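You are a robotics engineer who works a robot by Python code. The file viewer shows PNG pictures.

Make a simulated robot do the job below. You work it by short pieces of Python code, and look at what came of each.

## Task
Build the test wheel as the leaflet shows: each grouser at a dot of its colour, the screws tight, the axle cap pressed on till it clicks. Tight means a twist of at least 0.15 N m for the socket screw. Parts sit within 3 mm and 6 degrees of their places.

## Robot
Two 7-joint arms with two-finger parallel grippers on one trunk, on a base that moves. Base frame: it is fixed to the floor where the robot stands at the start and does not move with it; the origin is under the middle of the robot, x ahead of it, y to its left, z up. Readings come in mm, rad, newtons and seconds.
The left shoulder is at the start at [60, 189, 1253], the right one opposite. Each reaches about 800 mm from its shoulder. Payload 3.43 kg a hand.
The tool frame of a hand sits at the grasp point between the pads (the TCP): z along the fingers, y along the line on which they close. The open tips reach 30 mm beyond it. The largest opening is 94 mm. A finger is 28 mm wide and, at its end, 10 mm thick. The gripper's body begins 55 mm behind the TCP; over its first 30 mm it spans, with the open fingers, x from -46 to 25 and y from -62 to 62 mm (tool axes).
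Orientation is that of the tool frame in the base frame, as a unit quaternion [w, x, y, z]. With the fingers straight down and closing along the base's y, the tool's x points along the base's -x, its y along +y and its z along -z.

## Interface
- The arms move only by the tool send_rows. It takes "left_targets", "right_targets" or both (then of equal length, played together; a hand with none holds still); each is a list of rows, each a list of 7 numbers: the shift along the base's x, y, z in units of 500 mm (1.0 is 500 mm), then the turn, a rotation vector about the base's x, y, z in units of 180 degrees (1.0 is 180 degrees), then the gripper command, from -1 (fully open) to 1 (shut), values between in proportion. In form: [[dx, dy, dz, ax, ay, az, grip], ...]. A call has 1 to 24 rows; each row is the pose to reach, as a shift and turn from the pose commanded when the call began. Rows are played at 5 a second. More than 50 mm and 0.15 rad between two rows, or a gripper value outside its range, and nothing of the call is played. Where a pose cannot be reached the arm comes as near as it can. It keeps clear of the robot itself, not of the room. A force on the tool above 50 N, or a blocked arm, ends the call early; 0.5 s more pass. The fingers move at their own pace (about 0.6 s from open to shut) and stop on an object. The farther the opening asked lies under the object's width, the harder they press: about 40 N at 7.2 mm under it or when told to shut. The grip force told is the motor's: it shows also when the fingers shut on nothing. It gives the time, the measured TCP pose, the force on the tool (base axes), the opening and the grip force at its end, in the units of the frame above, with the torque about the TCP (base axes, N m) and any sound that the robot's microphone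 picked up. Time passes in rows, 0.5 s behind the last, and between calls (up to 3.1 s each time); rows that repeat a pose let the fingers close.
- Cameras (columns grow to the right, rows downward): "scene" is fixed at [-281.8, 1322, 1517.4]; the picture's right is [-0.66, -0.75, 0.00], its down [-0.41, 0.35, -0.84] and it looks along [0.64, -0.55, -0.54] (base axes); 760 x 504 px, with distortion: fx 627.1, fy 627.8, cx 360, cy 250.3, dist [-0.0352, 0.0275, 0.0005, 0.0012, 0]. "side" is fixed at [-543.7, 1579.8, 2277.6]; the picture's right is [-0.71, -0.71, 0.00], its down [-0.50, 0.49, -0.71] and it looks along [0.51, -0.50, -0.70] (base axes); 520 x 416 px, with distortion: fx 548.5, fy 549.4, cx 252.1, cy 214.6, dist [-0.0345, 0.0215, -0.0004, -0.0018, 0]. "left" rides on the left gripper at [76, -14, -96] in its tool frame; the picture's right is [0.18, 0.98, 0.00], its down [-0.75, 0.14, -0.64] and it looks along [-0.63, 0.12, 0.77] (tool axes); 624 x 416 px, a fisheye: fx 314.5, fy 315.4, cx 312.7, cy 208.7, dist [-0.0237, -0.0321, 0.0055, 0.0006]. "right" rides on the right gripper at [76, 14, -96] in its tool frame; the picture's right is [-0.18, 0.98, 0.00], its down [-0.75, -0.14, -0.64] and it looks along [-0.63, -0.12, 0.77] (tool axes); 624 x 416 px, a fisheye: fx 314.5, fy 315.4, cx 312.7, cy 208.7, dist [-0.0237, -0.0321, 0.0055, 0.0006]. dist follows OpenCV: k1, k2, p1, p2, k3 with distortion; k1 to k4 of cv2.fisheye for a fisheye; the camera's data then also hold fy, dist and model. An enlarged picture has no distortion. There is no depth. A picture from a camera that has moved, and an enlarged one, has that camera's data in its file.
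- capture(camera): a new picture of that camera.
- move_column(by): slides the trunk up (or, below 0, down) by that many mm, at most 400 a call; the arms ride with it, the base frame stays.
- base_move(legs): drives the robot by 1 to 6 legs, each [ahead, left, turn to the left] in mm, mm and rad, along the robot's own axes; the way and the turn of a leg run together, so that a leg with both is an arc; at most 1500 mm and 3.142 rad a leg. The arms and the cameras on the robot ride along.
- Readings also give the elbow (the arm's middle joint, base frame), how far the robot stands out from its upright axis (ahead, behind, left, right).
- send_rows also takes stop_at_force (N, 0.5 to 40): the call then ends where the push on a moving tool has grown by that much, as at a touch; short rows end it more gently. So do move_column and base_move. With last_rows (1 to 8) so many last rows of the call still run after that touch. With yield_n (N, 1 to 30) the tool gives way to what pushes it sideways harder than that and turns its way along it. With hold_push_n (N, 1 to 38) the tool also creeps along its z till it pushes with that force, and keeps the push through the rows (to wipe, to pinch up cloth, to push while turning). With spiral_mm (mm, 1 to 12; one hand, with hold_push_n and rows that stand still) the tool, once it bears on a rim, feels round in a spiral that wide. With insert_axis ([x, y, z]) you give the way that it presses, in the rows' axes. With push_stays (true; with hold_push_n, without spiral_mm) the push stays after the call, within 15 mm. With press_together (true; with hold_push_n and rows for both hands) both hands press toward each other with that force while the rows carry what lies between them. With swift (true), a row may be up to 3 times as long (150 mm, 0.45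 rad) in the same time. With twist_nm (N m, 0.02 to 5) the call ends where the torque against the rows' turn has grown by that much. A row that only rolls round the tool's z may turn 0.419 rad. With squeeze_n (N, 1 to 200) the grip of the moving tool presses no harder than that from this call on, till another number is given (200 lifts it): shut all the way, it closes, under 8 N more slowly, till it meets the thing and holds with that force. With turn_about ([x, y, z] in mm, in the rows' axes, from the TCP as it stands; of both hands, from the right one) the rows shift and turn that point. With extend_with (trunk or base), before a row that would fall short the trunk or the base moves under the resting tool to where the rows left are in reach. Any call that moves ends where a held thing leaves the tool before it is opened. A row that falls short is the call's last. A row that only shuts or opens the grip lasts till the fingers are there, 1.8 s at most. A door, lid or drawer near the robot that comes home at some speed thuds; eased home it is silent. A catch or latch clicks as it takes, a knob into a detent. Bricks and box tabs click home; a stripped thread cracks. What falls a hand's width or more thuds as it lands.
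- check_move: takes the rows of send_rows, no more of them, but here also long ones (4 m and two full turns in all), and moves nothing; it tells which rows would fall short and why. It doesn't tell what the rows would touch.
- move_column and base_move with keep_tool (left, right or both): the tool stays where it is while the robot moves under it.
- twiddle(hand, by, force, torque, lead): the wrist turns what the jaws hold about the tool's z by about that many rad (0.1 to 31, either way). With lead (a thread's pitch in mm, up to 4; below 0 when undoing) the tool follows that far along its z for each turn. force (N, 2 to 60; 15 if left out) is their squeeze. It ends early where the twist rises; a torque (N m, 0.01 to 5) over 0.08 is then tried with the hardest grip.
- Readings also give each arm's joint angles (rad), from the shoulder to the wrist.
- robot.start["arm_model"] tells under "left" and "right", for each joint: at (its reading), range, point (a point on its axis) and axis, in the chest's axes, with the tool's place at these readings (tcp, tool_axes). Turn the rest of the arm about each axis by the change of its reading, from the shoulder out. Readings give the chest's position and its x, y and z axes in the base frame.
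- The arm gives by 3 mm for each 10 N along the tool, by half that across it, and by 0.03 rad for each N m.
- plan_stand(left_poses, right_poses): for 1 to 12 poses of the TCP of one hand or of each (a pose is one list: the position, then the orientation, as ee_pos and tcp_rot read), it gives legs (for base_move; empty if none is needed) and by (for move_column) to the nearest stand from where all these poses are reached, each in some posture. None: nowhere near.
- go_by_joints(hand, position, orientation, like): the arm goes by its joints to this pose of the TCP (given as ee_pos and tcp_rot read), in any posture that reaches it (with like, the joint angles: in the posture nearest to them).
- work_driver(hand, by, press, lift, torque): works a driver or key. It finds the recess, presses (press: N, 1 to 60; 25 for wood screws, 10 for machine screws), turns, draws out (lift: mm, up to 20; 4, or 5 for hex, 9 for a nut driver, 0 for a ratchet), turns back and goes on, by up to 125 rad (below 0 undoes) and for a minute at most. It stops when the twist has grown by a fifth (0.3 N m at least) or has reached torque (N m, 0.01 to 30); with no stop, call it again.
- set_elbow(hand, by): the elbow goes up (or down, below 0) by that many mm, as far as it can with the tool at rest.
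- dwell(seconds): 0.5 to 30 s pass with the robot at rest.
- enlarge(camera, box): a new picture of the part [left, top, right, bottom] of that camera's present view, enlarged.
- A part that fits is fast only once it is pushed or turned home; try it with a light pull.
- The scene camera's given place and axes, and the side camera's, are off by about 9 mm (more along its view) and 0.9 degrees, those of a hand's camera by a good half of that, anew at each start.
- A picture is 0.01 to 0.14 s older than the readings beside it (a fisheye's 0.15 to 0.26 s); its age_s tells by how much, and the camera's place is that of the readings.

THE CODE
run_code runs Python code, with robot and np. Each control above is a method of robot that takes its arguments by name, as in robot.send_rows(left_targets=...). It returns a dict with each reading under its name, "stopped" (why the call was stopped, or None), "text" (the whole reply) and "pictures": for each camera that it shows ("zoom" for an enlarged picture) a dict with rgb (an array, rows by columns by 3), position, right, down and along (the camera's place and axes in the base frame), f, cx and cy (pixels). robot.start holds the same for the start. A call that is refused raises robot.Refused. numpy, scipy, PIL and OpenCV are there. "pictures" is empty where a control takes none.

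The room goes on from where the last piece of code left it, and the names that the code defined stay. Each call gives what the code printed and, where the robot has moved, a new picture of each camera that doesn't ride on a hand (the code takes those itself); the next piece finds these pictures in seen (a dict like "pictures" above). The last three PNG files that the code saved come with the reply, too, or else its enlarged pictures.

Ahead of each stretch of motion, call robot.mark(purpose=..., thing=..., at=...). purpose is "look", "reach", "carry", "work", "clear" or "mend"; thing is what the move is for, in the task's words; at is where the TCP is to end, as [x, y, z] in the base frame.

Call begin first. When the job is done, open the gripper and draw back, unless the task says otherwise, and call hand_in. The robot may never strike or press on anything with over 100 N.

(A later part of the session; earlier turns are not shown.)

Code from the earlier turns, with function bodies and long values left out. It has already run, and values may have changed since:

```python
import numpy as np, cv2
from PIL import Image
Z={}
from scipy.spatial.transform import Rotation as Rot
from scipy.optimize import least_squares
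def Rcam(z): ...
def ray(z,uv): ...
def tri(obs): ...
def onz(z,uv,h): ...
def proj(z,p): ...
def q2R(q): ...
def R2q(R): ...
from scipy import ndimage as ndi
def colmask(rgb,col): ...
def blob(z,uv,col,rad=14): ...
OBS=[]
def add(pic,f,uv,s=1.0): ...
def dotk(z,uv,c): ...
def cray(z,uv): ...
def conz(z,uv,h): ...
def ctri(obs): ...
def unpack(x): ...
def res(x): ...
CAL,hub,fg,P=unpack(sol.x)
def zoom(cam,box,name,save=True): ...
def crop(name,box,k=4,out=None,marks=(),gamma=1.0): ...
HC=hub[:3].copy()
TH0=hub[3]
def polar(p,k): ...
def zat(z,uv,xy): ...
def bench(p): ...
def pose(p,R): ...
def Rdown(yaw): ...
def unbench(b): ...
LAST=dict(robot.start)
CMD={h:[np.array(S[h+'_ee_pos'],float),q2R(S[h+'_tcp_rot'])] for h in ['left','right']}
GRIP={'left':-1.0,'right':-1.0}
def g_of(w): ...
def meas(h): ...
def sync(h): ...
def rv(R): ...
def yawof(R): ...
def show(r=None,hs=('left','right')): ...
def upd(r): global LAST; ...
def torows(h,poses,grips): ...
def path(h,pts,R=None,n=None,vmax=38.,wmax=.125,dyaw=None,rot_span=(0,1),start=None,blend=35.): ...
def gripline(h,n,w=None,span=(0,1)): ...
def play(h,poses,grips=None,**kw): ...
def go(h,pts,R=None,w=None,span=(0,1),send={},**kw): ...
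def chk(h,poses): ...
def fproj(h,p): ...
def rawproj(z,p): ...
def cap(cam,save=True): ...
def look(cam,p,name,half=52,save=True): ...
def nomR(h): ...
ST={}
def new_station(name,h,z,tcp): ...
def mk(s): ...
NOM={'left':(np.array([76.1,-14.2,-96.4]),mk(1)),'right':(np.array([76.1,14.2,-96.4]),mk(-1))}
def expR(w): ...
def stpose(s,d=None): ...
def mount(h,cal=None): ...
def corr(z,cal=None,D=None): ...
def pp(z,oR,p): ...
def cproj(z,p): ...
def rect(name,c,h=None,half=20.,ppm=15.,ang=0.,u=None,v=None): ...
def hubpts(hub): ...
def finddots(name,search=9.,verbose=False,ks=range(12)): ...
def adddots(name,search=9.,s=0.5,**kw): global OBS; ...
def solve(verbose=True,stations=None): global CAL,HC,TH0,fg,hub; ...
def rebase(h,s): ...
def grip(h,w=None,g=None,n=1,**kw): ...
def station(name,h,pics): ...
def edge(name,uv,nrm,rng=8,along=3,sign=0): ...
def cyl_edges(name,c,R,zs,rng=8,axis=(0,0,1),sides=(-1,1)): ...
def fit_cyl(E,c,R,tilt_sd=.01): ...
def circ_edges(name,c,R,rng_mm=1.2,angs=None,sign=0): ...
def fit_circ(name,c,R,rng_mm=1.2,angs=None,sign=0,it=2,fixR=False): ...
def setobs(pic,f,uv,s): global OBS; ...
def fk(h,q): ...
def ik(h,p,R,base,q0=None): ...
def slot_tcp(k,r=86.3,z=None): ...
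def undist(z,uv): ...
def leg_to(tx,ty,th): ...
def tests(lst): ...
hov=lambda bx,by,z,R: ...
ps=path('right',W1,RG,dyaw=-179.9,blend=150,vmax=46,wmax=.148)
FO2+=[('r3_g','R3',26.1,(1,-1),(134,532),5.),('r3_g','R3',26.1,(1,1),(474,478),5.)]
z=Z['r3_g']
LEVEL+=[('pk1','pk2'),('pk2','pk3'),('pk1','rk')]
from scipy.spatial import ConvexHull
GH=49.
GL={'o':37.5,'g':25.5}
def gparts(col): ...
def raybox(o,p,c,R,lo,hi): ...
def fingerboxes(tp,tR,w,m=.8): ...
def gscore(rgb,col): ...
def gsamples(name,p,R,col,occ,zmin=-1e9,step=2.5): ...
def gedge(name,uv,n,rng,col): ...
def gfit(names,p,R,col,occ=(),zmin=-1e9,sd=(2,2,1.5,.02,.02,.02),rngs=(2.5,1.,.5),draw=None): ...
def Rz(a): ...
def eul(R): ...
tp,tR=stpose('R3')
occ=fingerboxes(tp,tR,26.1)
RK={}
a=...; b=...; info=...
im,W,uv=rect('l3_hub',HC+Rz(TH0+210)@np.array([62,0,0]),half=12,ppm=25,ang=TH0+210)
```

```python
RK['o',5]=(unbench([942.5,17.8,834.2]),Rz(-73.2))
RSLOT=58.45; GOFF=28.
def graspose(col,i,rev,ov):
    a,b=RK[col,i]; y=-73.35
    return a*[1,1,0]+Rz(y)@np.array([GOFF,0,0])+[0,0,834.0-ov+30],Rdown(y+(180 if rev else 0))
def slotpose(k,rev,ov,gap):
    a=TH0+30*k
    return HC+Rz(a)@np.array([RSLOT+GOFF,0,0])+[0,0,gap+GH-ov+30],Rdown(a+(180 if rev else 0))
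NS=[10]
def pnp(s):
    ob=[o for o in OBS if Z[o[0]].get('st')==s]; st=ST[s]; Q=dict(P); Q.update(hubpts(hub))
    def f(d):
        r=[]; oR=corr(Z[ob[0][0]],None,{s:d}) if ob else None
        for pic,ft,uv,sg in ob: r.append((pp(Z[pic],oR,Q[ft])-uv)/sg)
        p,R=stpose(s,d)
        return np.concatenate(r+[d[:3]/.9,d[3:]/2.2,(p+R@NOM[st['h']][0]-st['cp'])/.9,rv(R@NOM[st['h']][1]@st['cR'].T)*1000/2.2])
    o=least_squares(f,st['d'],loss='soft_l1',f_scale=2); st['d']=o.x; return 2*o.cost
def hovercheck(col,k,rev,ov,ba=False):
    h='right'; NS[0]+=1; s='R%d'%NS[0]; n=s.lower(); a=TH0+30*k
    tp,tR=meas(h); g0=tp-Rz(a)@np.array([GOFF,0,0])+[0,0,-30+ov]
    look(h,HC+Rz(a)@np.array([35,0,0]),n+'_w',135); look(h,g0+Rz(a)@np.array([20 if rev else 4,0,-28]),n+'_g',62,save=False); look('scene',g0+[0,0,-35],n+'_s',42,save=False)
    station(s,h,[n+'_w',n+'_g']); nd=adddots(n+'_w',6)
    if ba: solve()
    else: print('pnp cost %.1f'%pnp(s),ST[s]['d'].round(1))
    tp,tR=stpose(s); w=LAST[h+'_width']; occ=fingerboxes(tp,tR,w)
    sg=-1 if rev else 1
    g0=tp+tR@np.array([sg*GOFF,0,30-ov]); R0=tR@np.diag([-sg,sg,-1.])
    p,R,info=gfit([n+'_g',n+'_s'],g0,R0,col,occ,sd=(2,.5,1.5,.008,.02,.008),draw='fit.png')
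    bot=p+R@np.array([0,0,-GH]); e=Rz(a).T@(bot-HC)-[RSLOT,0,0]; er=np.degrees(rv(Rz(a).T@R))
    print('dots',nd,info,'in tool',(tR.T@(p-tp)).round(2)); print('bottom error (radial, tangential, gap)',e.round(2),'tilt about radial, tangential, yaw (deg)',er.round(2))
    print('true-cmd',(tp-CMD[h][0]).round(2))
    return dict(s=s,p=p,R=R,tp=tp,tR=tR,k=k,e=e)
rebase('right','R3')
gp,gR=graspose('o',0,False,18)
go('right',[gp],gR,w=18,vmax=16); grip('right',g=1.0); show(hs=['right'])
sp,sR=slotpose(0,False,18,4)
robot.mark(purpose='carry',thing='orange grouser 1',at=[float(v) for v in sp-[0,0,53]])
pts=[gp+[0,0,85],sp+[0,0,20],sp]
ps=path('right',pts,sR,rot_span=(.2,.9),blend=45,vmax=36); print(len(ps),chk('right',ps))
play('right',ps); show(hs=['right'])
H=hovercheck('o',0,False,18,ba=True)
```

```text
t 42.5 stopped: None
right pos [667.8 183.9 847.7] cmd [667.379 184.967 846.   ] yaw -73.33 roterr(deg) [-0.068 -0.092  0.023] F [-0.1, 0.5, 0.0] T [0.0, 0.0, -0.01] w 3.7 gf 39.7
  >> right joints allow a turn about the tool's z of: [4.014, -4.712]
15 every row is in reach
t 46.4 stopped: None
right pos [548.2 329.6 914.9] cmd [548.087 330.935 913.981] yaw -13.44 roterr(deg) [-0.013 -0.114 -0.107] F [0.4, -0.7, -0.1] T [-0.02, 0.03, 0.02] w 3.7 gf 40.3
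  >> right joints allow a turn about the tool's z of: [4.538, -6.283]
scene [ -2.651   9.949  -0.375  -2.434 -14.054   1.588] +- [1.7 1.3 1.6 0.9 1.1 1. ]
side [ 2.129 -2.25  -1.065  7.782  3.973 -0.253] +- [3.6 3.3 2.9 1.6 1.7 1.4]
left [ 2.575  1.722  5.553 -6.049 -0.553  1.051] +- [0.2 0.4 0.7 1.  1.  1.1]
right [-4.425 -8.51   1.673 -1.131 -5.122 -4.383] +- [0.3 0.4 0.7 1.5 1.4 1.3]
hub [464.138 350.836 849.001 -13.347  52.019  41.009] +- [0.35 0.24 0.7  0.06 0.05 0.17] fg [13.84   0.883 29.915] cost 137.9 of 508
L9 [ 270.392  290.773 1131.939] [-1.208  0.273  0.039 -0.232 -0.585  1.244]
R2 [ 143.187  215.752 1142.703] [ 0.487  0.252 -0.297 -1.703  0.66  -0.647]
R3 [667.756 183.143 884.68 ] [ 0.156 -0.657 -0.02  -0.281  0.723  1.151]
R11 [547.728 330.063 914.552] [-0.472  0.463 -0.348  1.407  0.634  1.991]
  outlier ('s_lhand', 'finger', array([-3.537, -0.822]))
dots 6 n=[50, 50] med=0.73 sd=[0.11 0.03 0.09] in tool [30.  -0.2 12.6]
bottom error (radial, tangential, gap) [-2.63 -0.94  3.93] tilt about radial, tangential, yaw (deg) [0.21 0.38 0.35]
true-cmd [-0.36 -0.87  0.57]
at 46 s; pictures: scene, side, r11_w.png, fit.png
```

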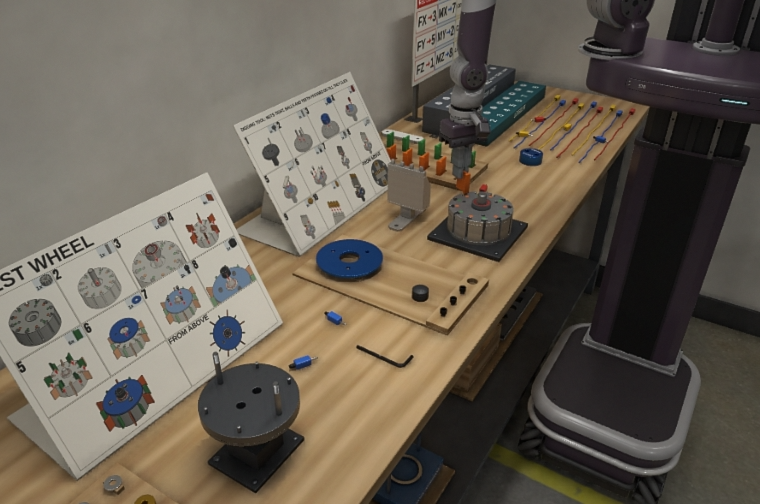

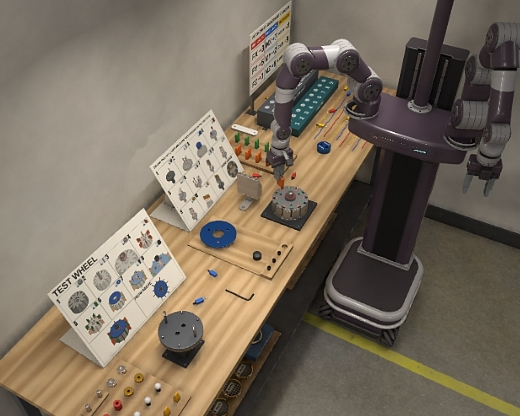

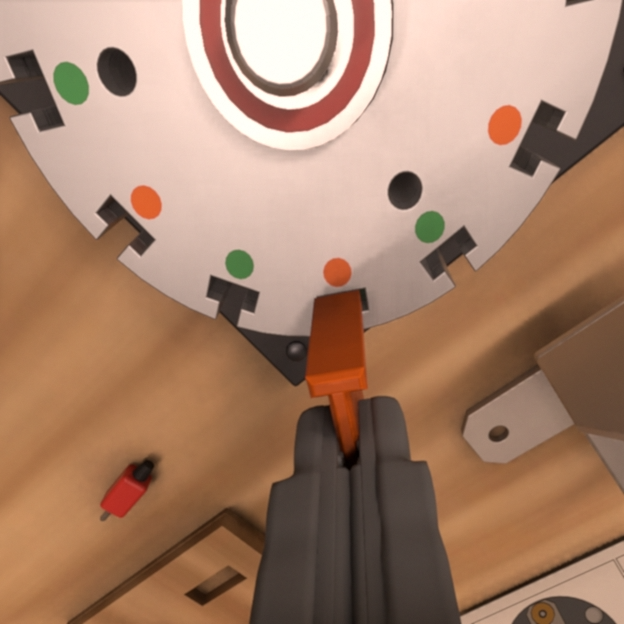

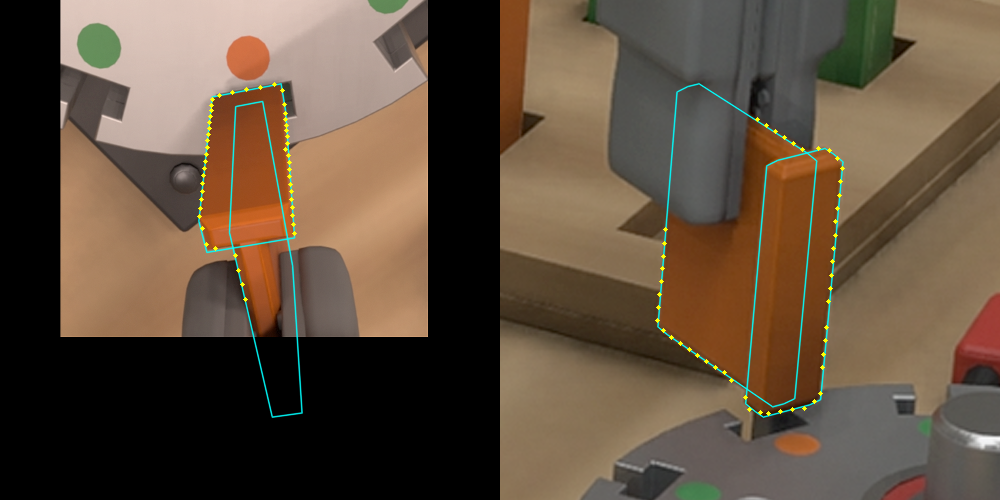

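```python
uv=cproj('r11_s',H['p']+[0,0,-40]); u,v=int(uv[0]),int(uv[1])
crop('r11_s',(u-110,v-70,u+60,v+70),5,gamma=.6,marks=[cproj('r11_s',H['p']+H['R']@q) for part in gparts('o') for q in part if q[2]<-40])
uv=cproj('r11_g',H['p']+[0,0,-47]); u,v=int(uv[0]),int(uv[1])
crop('r11_g',(u-110,v-70,u+110,v+90),4,gamma=.7,marks=[cproj('r11_g',H['p']+H['R']@q) for q in gparts('o')[0] if q[2]<-40 and q[0]<2])
for nm in ['r11_g','r11_s']:
    occ=fingerboxes(H['tp'],H['tR'],3.7)
    p,R,info=gfit([nm],H['p'],H['R'],'o',occ,sd=(1,.5,1,.008,.02,.008)); print(nm,Rz(TH0).T@(p+R@[0,0,-GH]-HC),np.degrees(rv(Rz(TH0).T@R)),info)
```

```text
r11_g [56.171 -0.994  2.708] [0.224 0.262 0.306] n=[50] med=0.27 sd=[0.14 0.05 0.24]
r11_s [55.819 -0.593  4.133] [0.512 0.491 0.007] n=[51] med=0.28 sd=[0.52 0.41 0.31]
at 46 s; pictures: r11_s_c.png, r11_g_c.png
```

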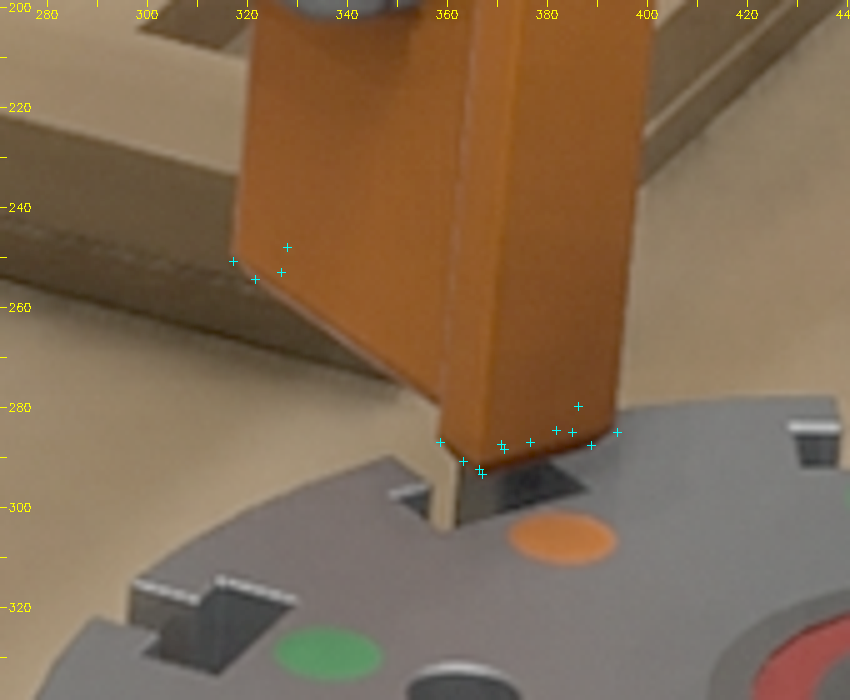

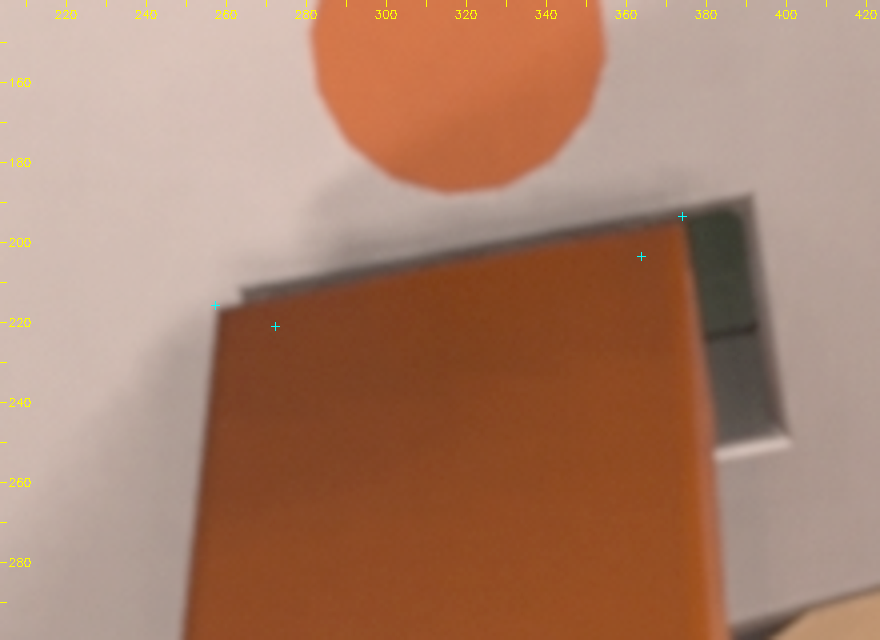

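```python
def insert(H,guard=9,extra=2.,gain=1.):
    h='right'; a=TH0+30*H['k']; rebase(h,H['s'])
    dR=Rot.from_rotvec(rv(Rz(a)@H['R'].T)*.8).as_matrix()
    bot=H['p']+H['R']@np.array([0,0,-GH]); goal=HC+Rz(a)@np.array([RSLOT,0,0]); goal[2]=bot[2]
    p1=bot+(goal-bot)*gain+dR@(H['tp']-bot); R1=dR@H['tR']; gap=H['e'][2]; D=gap+GH+.5+extra
    dz=[gap*.25,gap*.55,gap,gap+2.5]; 
    while dz[-1]<D-9: dz.append(dz[-1]+4.9)
    dz+=[(dz[-1]+D)/2+.5,D]
    r=play(h,[(p1-[0,0,d],R1) for d in dz],stop_at_force=guard); show(hs=[h])
    tp,_=meas(h); print('went down %.1f of %.1f'%(H['tp'][2]-tp[2],gap+GH+.5)); H['p1']=p1; H['R1']=R1
    return r
r=insert(H)
look('right',HC+Rz(TH0)@np.array([55,0,0]),'a',90); look('scene',HC,'b',42)
```

```text
t 49.7 stopped: None
right pos [550.3 329.9 862.2] cmd [550.193 330.464 859.285] yaw -13.67 roterr(deg) [ 0.155  0.217 -0.054] F [-1.8, 3.9, 6.3] T [0.14, 0.23, 0.01] w 3.7 gf 40.1
  >> right joints allow a turn about the tool's z of: [1.571, -6.283]
went down 52.4 of 53.4
at 50 s; pictures: scene, side, a.png, b.png
```

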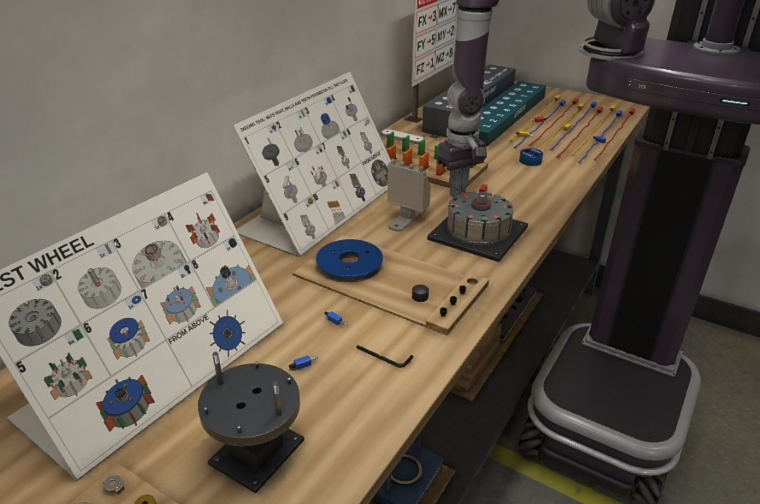

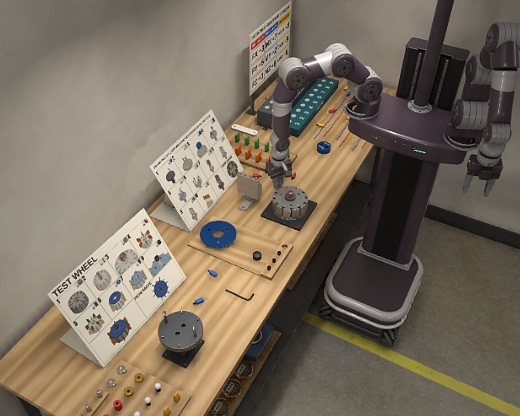

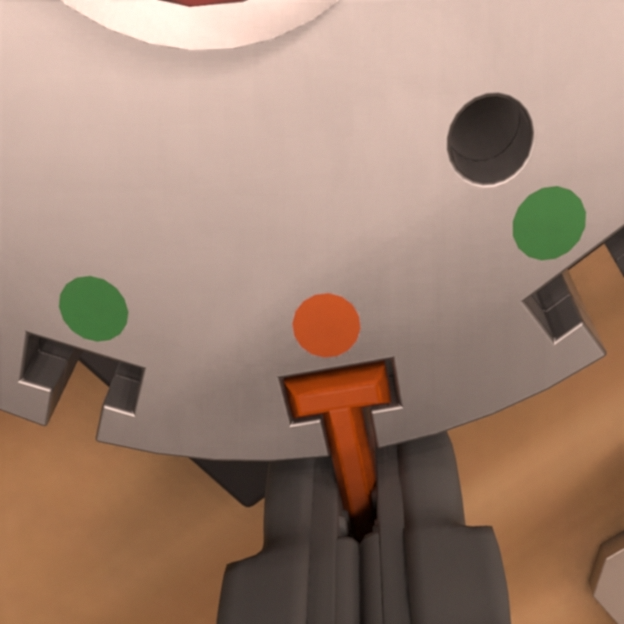

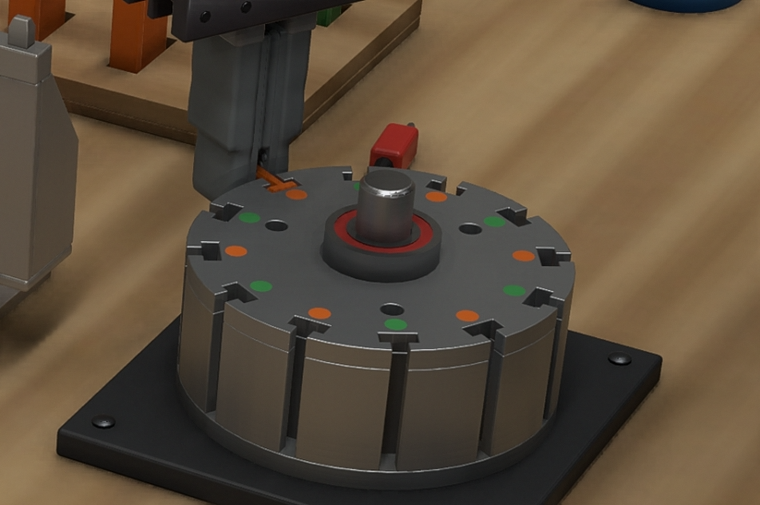

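```python
import re
def play(h,poses,grips=None,**kw):
    grips=grips or [GRIP[h]]*len(poses)
    for i in range(0,len(poses),24):
        ps,gs=poses[i:i+24],grips[i:i+24]
        r=upd(robot.send_rows(**{h+'_targets':torows(h,ps,gs)},**kw))
        GRIP[h]=gs[-1]
        if r['stopped']:
            m=re.search(r'row (\d+)',r['stopped'])
            if m and 'as far along' in r['stopped']:
                j=int(m.group(1))-1; line=[CMD[h][0]]+[p for p,R in ps[:j+1]]; mp=meas(h)[0]; best=None
                for a,b in zip(line[:-1],line[1:]):
                    t=np.clip((mp-a)@(b-a)/max((b-a)@(b-a),1e-9),0,1); q=a+t*(b-a)
                    if best is None or np.linalg.norm(q-mp)<np.linalg.norm(best-mp): best=q
                CMD[h]=[best,ps[j][1]]; GRIP[h]=gs[j]
            else: sync(h)
            return r
        CMD[h]=[np.array(ps[-1][0],float),ps[-1][1]]
    return r
def nudge_cmd(h,s,f=.35):
    p,R=stpose(s); CMD[h]=[CMD[h][0]+f*(p-CMD[h][0]),Rot.from_rotvec(f*rv(R@CMD[h][1].T)).as_matrix()@CMD[h][1]]
def insert(H,guard=9,extra=2.):
    h='right'; a=TH0+30*H['k']; nudge_cmd(h,H['s'])
    dR=Rot.from_rotvec(rv(Rz(a)@H['R'].T)*.8).as_matrix()
    bot=H['p']+H['R']@np.array([0,0,-GH]); goal=HC+Rz(a)@np.array([RSLOT,0,0]); goal[2]=bot[2]
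    p1=CMD[h][0]+(goal+dR@(H['tp']-bot)-H['tp']); R1=dR@CMD[h][1]; gap=H['e'][2]; D=gap+GH+.5+extra
    dz=[gap*.25,gap*.55,gap,gap+2.5]
    while dz[-1]<D-9: dz.append(dz[-1]+4.9)
    dz+=[(dz[-1]+D)/2+.5,D]
    r=play(h,[(p1-[0,0,d],R1) for d in dz],stop_at_force=guard); show(hs=[h])
    tp,_=meas(h); print('went down %.1f of %.1f'%(H['tp'][2]-tp[2],gap+GH+.5)); H['p1']=p1; H['R1']=R1
    return r
NAME={'o':'orange','g':'green'}
GOFF=28.5
def fetch(col,i,rev,ov,dyaw,prev,via=(),dry=False,ztop=915):
    h='right'; p0,R0=CMD[h]; gp,gR=graspose(col,i,rev,ov)
    up=p0+[0,0,2]
    pts=[[p0[0],p0[1],ztop]]+[unbench(v) for v in via]+[[gp[0],gp[1],min(ztop,gp[2]+62)],gp]
    ps0=path(h,pts,gR,blend=32,vmax=40,start=(up,R0),n=60); Ls=np.linalg.norm(np.diff([up]+[p for p,R in ps0],axis=0),axis=1).sum()
    ps=path(h,pts,gR,dyaw=dyaw,blend=32,vmax=40,wmax=.148,rot_span=(28/Ls,1-42/Ls),start=(up,R0))
    c=chk(h,ps); print('fetch rows',len(ps),c)
    if dry or 'every row' not in c: return False
    robot.mark(purpose='clear',thing=prev,at=[float(p0[0]),float(p0[1]),float(ztop)])
    play(h,[(up,R0)],[g_of(14)])
    robot.mark(purpose='reach',thing='%s grouser %d'%(NAME[col],i+1),at=[float(v) for v in gp])
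    r=play(h,ps,gripline(h,len(ps),20,(.25,.6)))
    show(hs=[h])
    if r['stopped']: return False
    e=meas(h)[0]-gp
    if np.linalg.norm(e)>4.5: print('off at the grasp',e); return False
    return True
def carry(col,i,k,rev,ov,dyaw,via=(),ztop=None,dry=False):
    h='right'; p0,R0=CMD[h]; sp,sR=slotpose(k,rev,ov,4.5); ztop=ztop or sp[2]+16
    pts=[[p0[0],p0[1],ztop]]+[unbench([v[0],v[1],ztop]) for v in via]+[[sp[0],sp[1],ztop],sp]
    ps0=path(h,pts,sR,blend=32,n=60); Ls=np.linalg.norm(np.diff([p0]+[p for p,R in ps0],axis=0),axis=1).sum()
    ps=path(h,pts,sR,dyaw=dyaw,blend=32,vmax=38,wmax=.148,rot_span=(48/Ls,1-6/Ls))
    c=chk(h,ps+[(sp-[0,0,56],sR)]); print('carry rows',len(ps),c)
    if dry or 'every row' not in c: return None
    grip(h,g=1.0); print('grip',LAST[h+'_width'],LAST[h+'_grasp_force'],LAST[h+'_wrist_force'])
    if not 2.5<LAST[h+'_width']<5.5: print('bad grip'); return None
    robot.mark(purpose='carry',thing='%s grouser %d'%(NAME[col],i+1),at=[float(v) for v in sp-[0,0,54]])
    r=play(h,ps); show(hs=[h]); print('joints',LAST[h+'_joint angles'])
    if r['stopped']: return None
    return hovercheck(col,k,rev,ov)
if fetch('o',1,False,10,-60,'orange grouser 1'):
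    H=carry('o',1,2,False,10,120,via=[(612,140)])
```

```text
fetch rows 12 every row is in reach
t 53.8 stopped: None
right pos [717.1 198.2 852.2] cmd [714.874 198.995 854.   ] yaw -73.07 roterr(deg) [-0.297 -0.207  0.275] F [-0.2, 0.1, 0.1] T [-0.03, 0.02, 0.0] w 19.7 gf 0.0
  >> right joints allow a turn about the tool's z of: [1.222, -4.712]
carry rows 19 every row is in reach
grip 3.5 39.9 [-0.1, 0.2, 0.2]
t 59.2 stopped: None
right pos [525.5 414.  922.1] cmd [523.822 414.068 922.501] yaw 46.67 roterr(deg) [-0.256  0.014  0.015] F [-0.6, 0.6, -0.2] T [-0.03, -0.01, 0.03] w 3.5 gf 39.4
  >> right joints allow a turn about the tool's z of: [2.618, -3.316]
joints [0.628, 0.719, 0.618, 1.499, 0.005, 0.307, 0.408]
pnp cost 14.1 [-2.   0.5  0.5  1.8  2.7  1.6]
dots 6 n=[50, 44] med=0.49 sd=[0.06 0.03 0.08] in tool [28.77 -0.13 19.22]
bottom error (radial, tangential, gap) [-0.6   0.39  5.54] tilt about radial, tangential, yaw (deg) [ 0.04  0.44 -0.18]
true-cmd [-0.31  0.45  0.14]
at 59 s; pictures: scene, side, r12_w.png, fit.png
```

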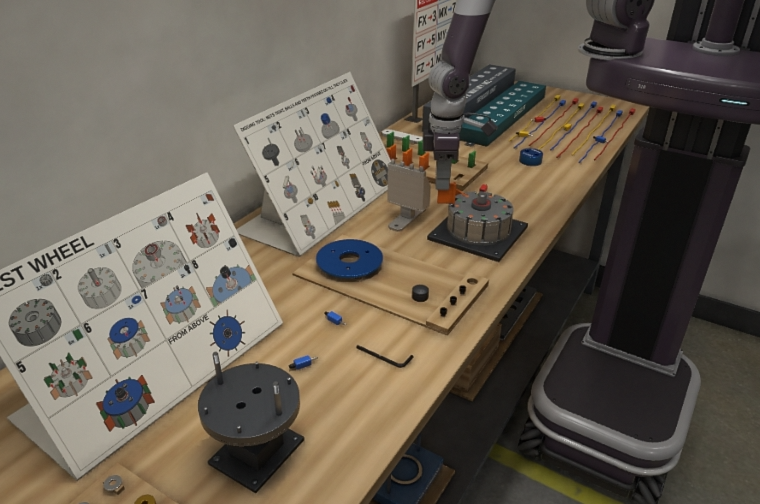

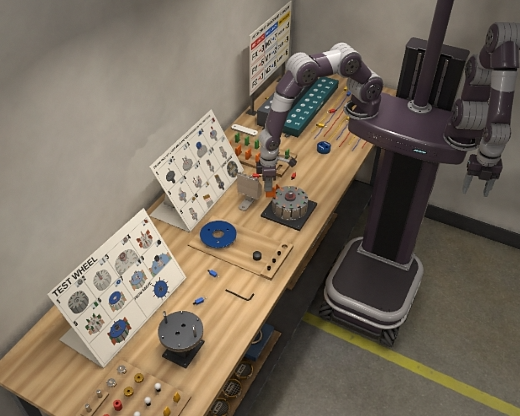

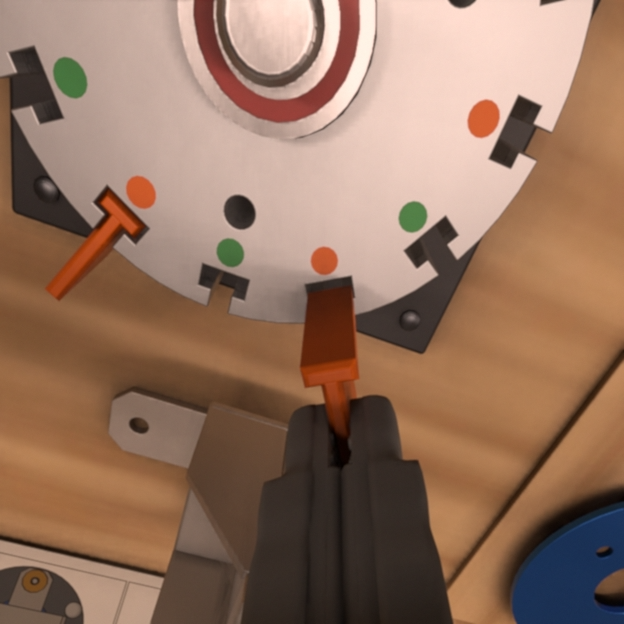

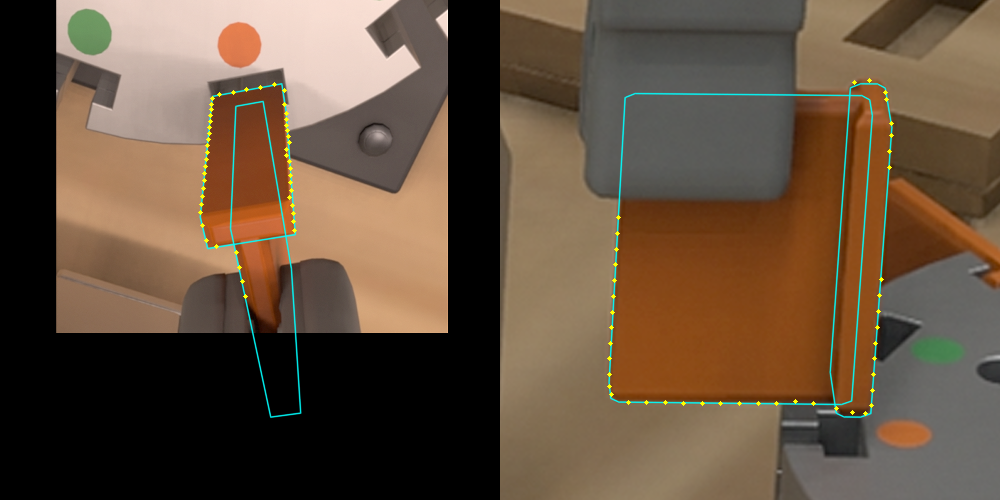

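```python
look('scene',H['tp']+[0,0,40],'s12_hand',55,save=False)
tp,tR=H['tp'],H['tR']
pts=[(x,y,z) for x in(-46,25) for y in(62,45) for z in(-55,-85)]
crop('s12_hand',(200,50,600,480),2,gamma=.6,marks=[cproj('s12_hand',tp+tR@np.array(p)) for p in pts])
for p in pts: print(p,cproj('s12_hand',tp+tR@np.array(p)).round())
tooth=unbench([675.5,241.9,924]); print('tooth in tool when seated',tR.T@(tooth-(tp-[0,0,55])))
```

```text
(-46, 62, -55) [284. 279.]
(-46, 62, -85) [287. 216.]
(-46, 45, -55) [283. 263.]
(-46, 45, -85) [286. 200.]
(25, 62, -55) [448. 281.]
(25, 62, -85) [453. 217.]
(25, 45, -55) [444. 265.]
(25, 45, -85) [449. 201.]
tooth in tool when seated [-44.299 -35.273 -56.547]
at 59 s; pictures: s12_hand_c.png
```

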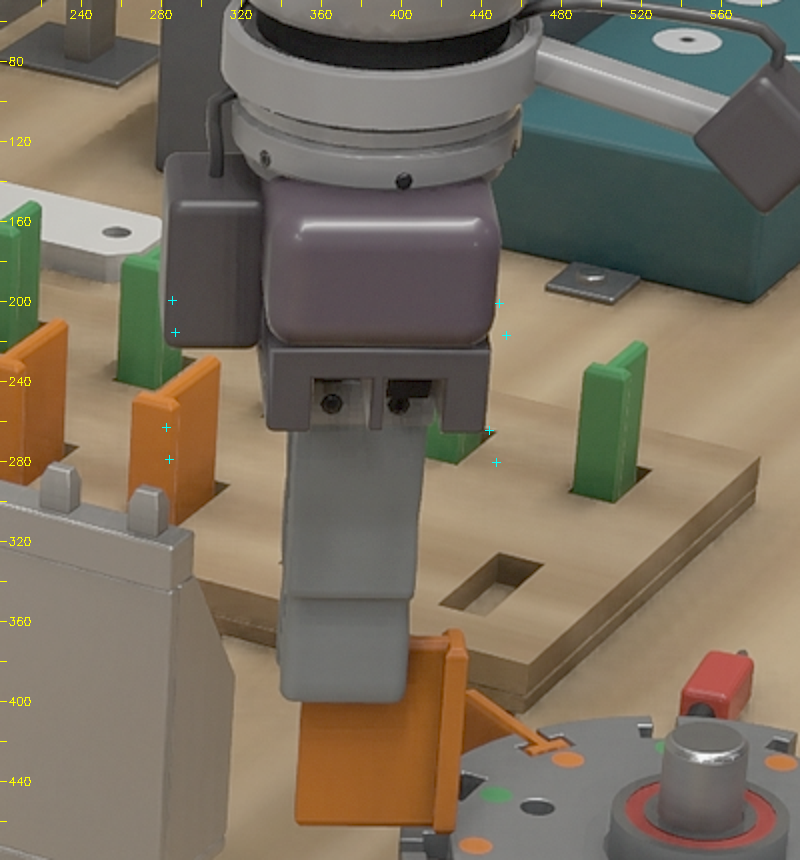

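```python
def seatlook(k):
    look('right',HC+Rz(TH0+30*k)@np.array([60,0,0]),'a',80); look('scene',HC,'b',46)
r=insert(H); seatlook(2)
```

```text
t 62.5 stopped: None
right pos [525.1 413.2 868.5] cmd [524.039 414.165 865.693] yaw 46.56 roterr(deg) [ 0.015  0.045 -0.273] F [-1.7, 2.8, 1.8] T [0.01, 0.1, -0.05] w 3.5 gf 39.9
  >> right joints allow a turn about the tool's z of: [2.618, -3.316]
went down 54.1 of 55.0
at 62 s; pictures: scene, side, a.png, b.png
```

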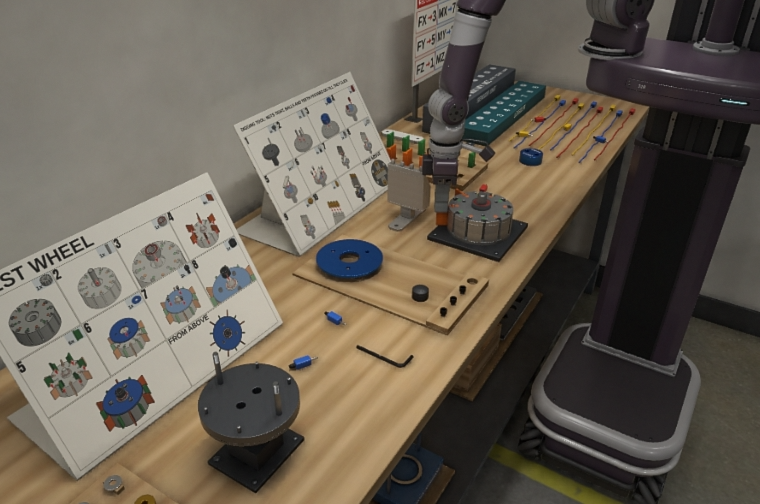

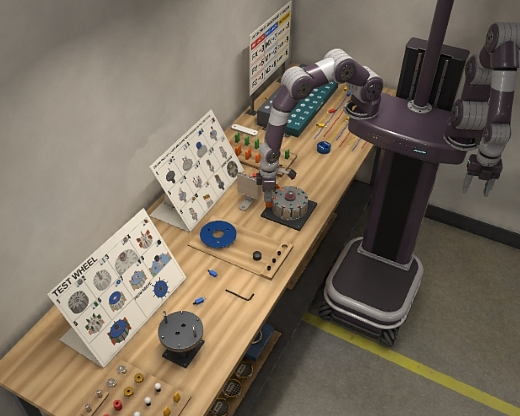

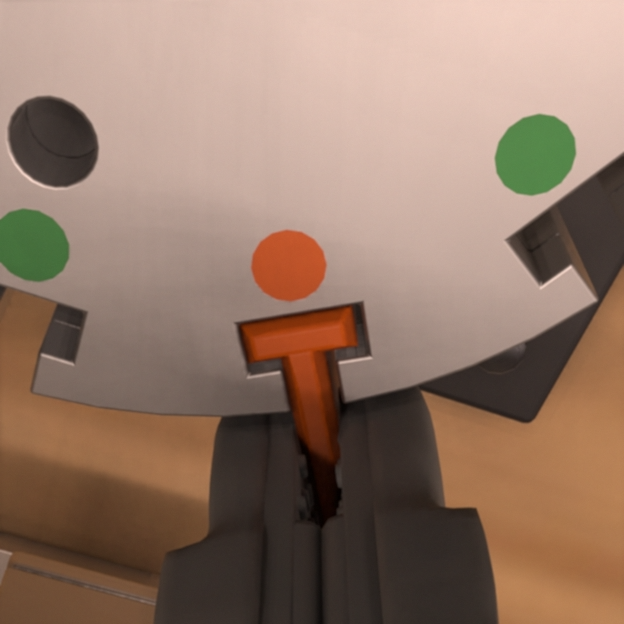

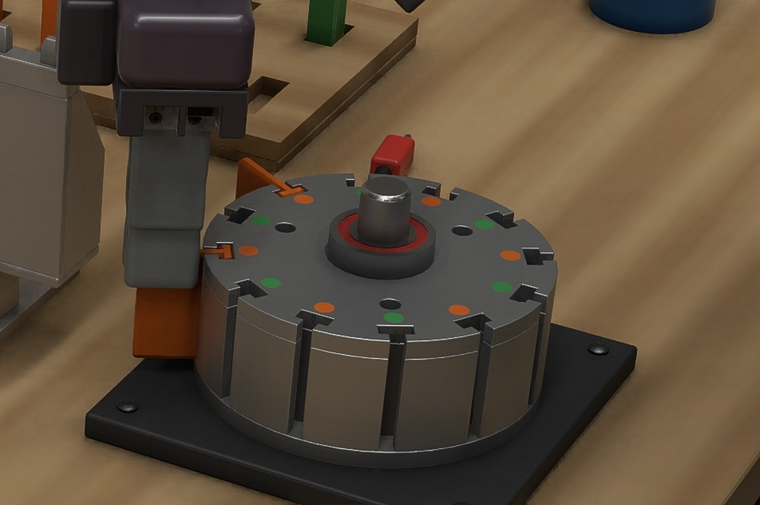

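```python
if fetch('o',2,False,16,-120,'orange grouser 2',via=[(615,150,915)]):
    H=carry('o',2,4,False,16,180,via=[(600,165)],ztop=950)
```

```text
fetch rows 20 every row is in reach
t 68.2 stopped: None
right pos [765.  213.3 848.7] cmd [763.165 213.041 848.   ] yaw -73.49 roterr(deg) [-0.413  0.022 -0.138] F [0.5, -0.6, 0.5] T [0.0, 0.01, -0.01] w 20.3 gf 0.0
  >> right joints allow a turn about the tool's z of: [1.222, -4.712]
carry rows 27 right hand would fall short: row 23, 24 (row 23: joint 7 at its end (1 is at the shoulder); short by 6.0 mm and 2.81 rad; another posture of the arm reaches the last pose; with extend_with the robot looks for a place from which the rows are in reach)
at 68 s; pictures: scene, side
```

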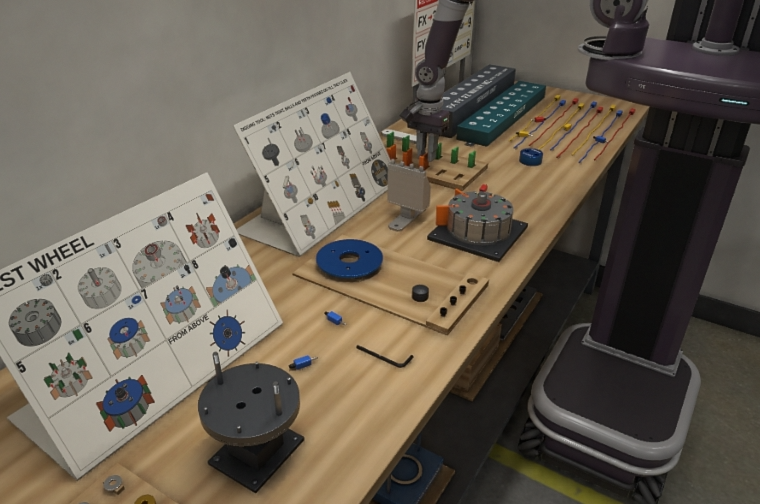

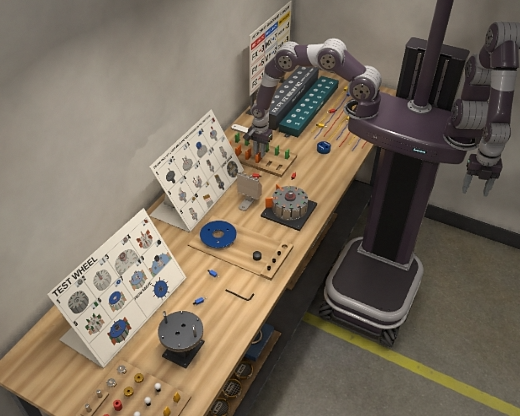

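```python
def torows(h,poses,grips):
    p0,R0=CMD[h]; rows=[]; prev=np.zeros(3)
    for (p,R),g in zip(poses,grips):
        w=rv(R@R0.T); a=np.linalg.norm(w)
        if a>1e-9: w=min([w*(1+2*np.pi*m/a) for m in(-1,0,1)],key=lambda c:np.linalg.norm(c-prev))
        prev=w; rows.append([float(v) for v in list((np.array(p)-p0)/500)+list(w/np.pi)+[g]])
    return rows
def path2(h,pts,R,dyaw,pre,post,start=None,vmax=40.,blend=32.):
    """like path, but the turn is spread evenly over the rows between the first `pre` and the last `post` mm"""
    p0,R0=start or CMD[h]; w=np.array([0,0,np.radians(dyaw)]); rest=rv(R@(Rot.from_rotvec(w).as_matrix()@R0).T)
    for n in range(4,60):
        ps=[p for p,_ in path(h,pts,R0,n=n,blend=blend,start=(p0,R0))]; d=np.linalg.norm(np.diff([p0]+ps,axis=0),axis=1); s=np.cumsum(d)
        if d.max()>vmax: continue
        ok=((s-d*.5)>=pre)&((s-d*.5)<=s[-1]-post); idx=np.nonzero(ok)[0]
        if len(idx)<2: continue
        v=ok*1.; 
        if abs(w[2])<2.9: v[idx[0]]=v[idx[-1]]=.6
        f=np.cumsum(v)/v.sum()
        if np.linalg.norm(w+rest)/v.sum()>.1485: continue
        return [(p,Rot.from_rotvec(rest*a).as_matrix()@Rot.from_rotvec(w*a).as_matrix()@R0) for p,a in zip(ps,f)]
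def fetch(col,i,rev,ov,dyaw,prev,via=(),dry=False,ztop=915):
    h='right'; p0,R0=CMD[h]; gp,gR=graspose(col,i,rev,ov)
    up=p0+[0,0,2]
    pts=[[p0[0],p0[1],ztop]]+[unbench(v) for v in via]+[[gp[0],gp[1],min(ztop,gp[2]+62)],gp]
    ps=path2(h,pts,gR,dyaw,28,36,start=(up,R0))
    c=chk(h,ps); print('fetch rows',len(ps),c)
    if dry or 'every row' not in c: return False
    robot.mark(purpose='clear',thing=prev,at=[float(p0[0]),float(p0[1]),float(ztop)])
    play(h,[(up,R0)],[g_of(14)])
    robot.mark(purpose='reach',thing='%s grouser %d'%(NAME[col],i+1),at=[float(v) for v in gp])
    r=play(h,ps,gripline(h,len(ps),20,(.25,.6)))
    show(hs=[h])
    if r['stopped']: return False
    e=meas(h)[0]-gp
    if np.linalg.norm(e)>4.5: print('off at the grasp',e); return False
    return True
def carry(col,i,k,rev,ov,dyaw,via=(),ztop=None,dry=False,pre=20):
    h='right'; p0,R0=CMD[h]; sp,sR=slotpose(k,rev,ov,4.5); ztop=ztop or sp[2]+16
    pts=[[p0[0],p0[1],ztop]]+[unbench([v[0],v[1],ztop]) for v in via]+[[sp[0],sp[1],ztop],sp]
    ps=path2(h,pts,sR,dyaw,pre,0 if abs(dyaw)>140 else 5)
    c=chk(h,ps+[(sp-[0,0,56],sR)]); print('carry rows',len(ps),c)
    if dry or 'every row' not in c: return None
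    grip(h,g=1.0); print('grip',LAST[h+'_width'],LAST[h+'_grasp_force'],LAST[h+'_wrist_force'])
    if not 2.5<LAST[h+'_width']<5.5: print('bad grip'); return None
    robot.mark(purpose='carry',thing='%s grouser %d'%(NAME[col],i+1),at=[float(v) for v in sp-[0,0,54]])
    r=play(h,ps); show(hs=[h]); print('joints',LAST[h+'_joint angles'])
    if r['stopped']: return None
    return hovercheck(col,k,rev,ov)
sp,sR=slotpose(4,False,16,4.5); p0=CMD['right'][0]
ps=path2('right',[[p0[0],p0[1],950],unbench([600,165,950]),[sp[0],sp[1],950],sp],sR,180,20,0)
print([(bench(p).round().tolist(),round(yawof(R))) for p,R in ps])
if len(ps)<=24: H=carry('o',2,4,False,16,180,via=[(600,165)],ztop=950)
```

```text
[([792.0, -11.0, 854.0], -73), ([792.0, -11.0, 868.0], -73), ([792.0, -11.0, 889.0], -65), ([792.0, -11.0, 913.0], -57), ([789.0, -9.0, 936.0], -49), ([775.0, 4.0, 949.0], -41), ([758.0, 20.0, 950.0], -32), ([740.0, 36.0, 950.0], -24), ([723.0, 52.0, 950.0], -16), ([705.0, 68.0, 950.0], -8), ([688.0, 84.0, 950.0], 0), ([670.0, 101.0, 950.0], 8), ([653.0, 117.0, 950.0], 17), ([635.0, 133.0, 950.0], 25), ([618.0, 149.0, 950.0], 33), ([603.0, 167.0, 950.0], 41), ([590.0, 187.0, 950.0], 49), ([581.0, 209.0, 950.0], 58), ([571.0, 231.0, 950.0], 66), ([562.0, 252.0, 950.0], 74), ([552.0, 274.0, 949.0], 82), ([545.0, 289.0, 936.0], 90), ([544.0, 292.0, 922.0], 98), ([544.0, 292.0, 917.0], 107)]
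carry rows 24 every row is in reach
grip 3.7 40.3 [-0.4, 0.3, 0.3]
t 74.6 stopped: None
right pos [441.3 435.3 917.6] cmd [439.22  434.139 916.501] yaw 106.51 roterr(deg) [-0.047  0.321 -0.141] F [0.0, 0.3, 0.3] T [0.0, -0.02, -0.01] w 3.7 gf 39.7
  >> right joints allow a turn about the tool's z of: [3.316, -2.443]
joints [0.405, 0.726, 0.634, 1.478, 0.021, 0.302, -0.428]
pnp cost 20.8 [-2.9 -1.3  0.2  0.5  0.5  3.5]
dots 6 n=[51, 24] med=0.99 sd=[0.11 0.03 0.14] in tool [29.35  0.05 13.24]
bottom error (radial, tangential, gap) [-0.91  0.99  6.49] tilt about radial, tangential, yaw (deg) [ 0.1   0.18 -2.32]
true-cmd [-0.79 -0.16  1.28]
at 75 s; pictures: scene, side, r13_w.png, fit.png
```

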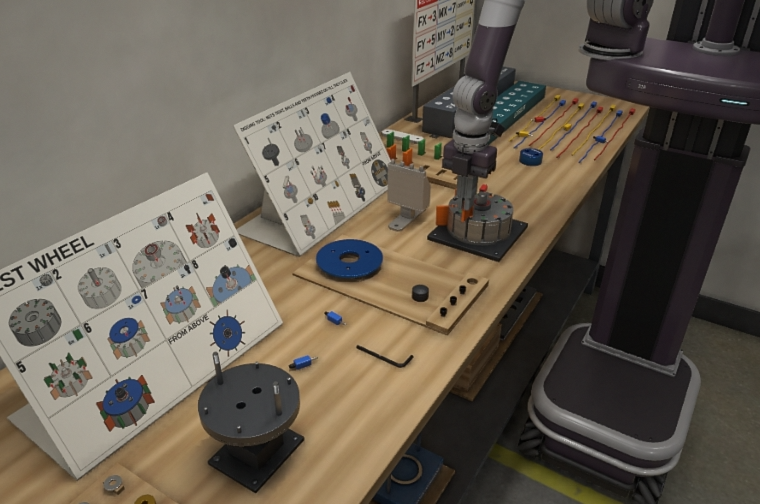

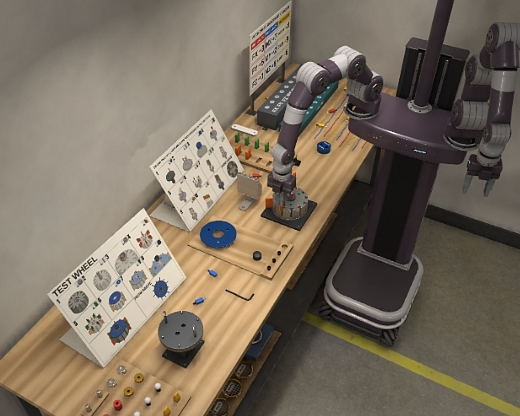

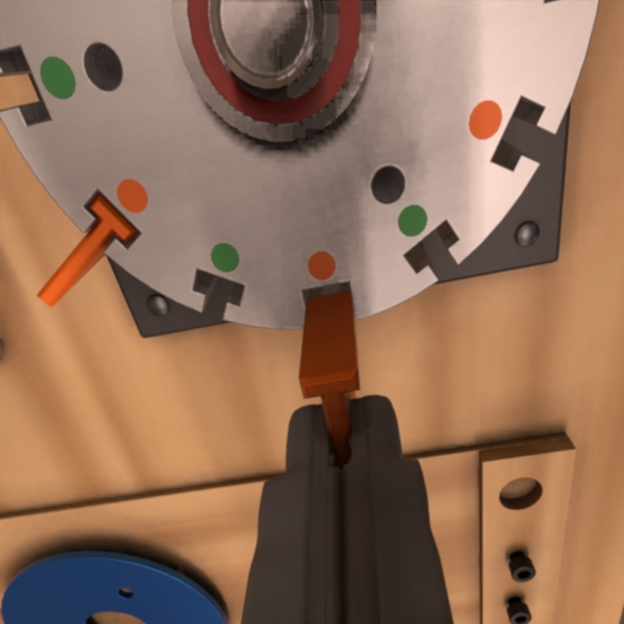

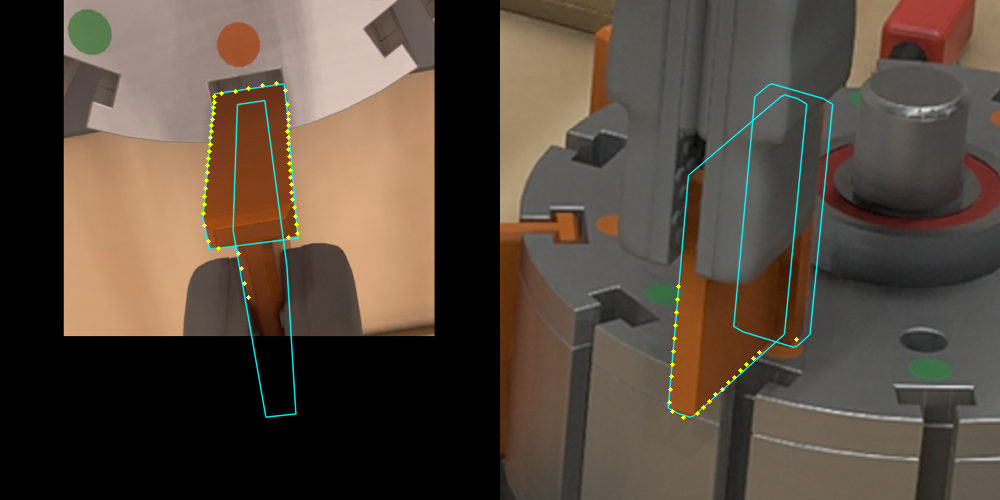

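```python
def sep(H,col):
    n=H['s'].lower(); a=TH0+30*H['k']; occ=fingerboxes(H['tp'],H['tR'],LAST['right_width'])
    for nm in [n+'_g',n+'_s']:
        sg=np.sign((H['tR'].T@(H['p']-H['tp']))[0]); R0=H['tR']@np.diag([-sg,sg,-1.])
        p,R,info=gfit([nm],H['p'],R0,col,occ,sd=(1,1,1,.008,.02,.008)); print(nm,Rz(a).T@(p+R@[0,0,-GH]-HC)-[RSLOT,0,0],np.degrees(rv(Rz(a).T@R)),info,'tool',H['tR'].T@(p-H['tp']))
sep(H,'o')
old=H
H=hovercheck('o',4,False,16); sep(H,'o')
print(Z['r13_w']['position'],Z['r14_w']['position'],Z['r13_w']['age_s'])
print([(o[1],(cproj(o[0],hubpts(hub)[o[1]])-o[2]).round(2)) for o in OBS if o[0]=='r14_w'])
```

```text
r13_g [0.068 0.698 3.456] [0.451 0.831 0.318] n=[49] med=0.80 sd=[0.29 0.1  0.53] tool [27.818 -0.56  16.283]
r13_s [-0.668 -0.298  6.473] [ 0.069  0.341 -0.092] n=[36] med=0.38 sd=[0.9  0.39 0.56] tool [28.97  -1.213 13.254]
pnp cost 20.9 [-2.9 -1.3  0.2  0.5  0.5  3.5]
dots 6 n=[51, 24] med=0.97 sd=[0.11 0.03 0.14] in tool [29.36  0.05 13.24]
bottom error (radial, tangential, gap) [-0.91  0.99  6.5 ] tilt about radial, tangential, yaw (deg) [ 0.1   0.17 -2.31]
true-cmd [-0.79 -0.16  1.28]
r14_g [0.054 0.699 3.519] [0.438 0.809 0.33 ] n=[49] med=0.70 sd=[0.27 0.09 0.5 ] tool [27.849 -0.548 16.224]
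r14_s [-0.636 -0.273  6.472] [-0.009  0.306 -0.134] n=[34] med=0.40 sd=[0.9  0.39 0.56] tool [28.966 -1.122 13.26 ]
[ 449.3  357.2 1013.7] [ 449.3  357.2 1013.7] 0.222
[('dot1', array([-0.1,  0.3])), ('dot2', array([0.07, 0.27])), ('dot3', array([-0.  ,  0.18])), ('dot4', array([0.17, 0.01])), ('dot5', array([ 0.07, -0.28])), ('dot6', array([ 0.06, -0.55]))]
at 75 s; pictures: r14_w.png, fit.png
```

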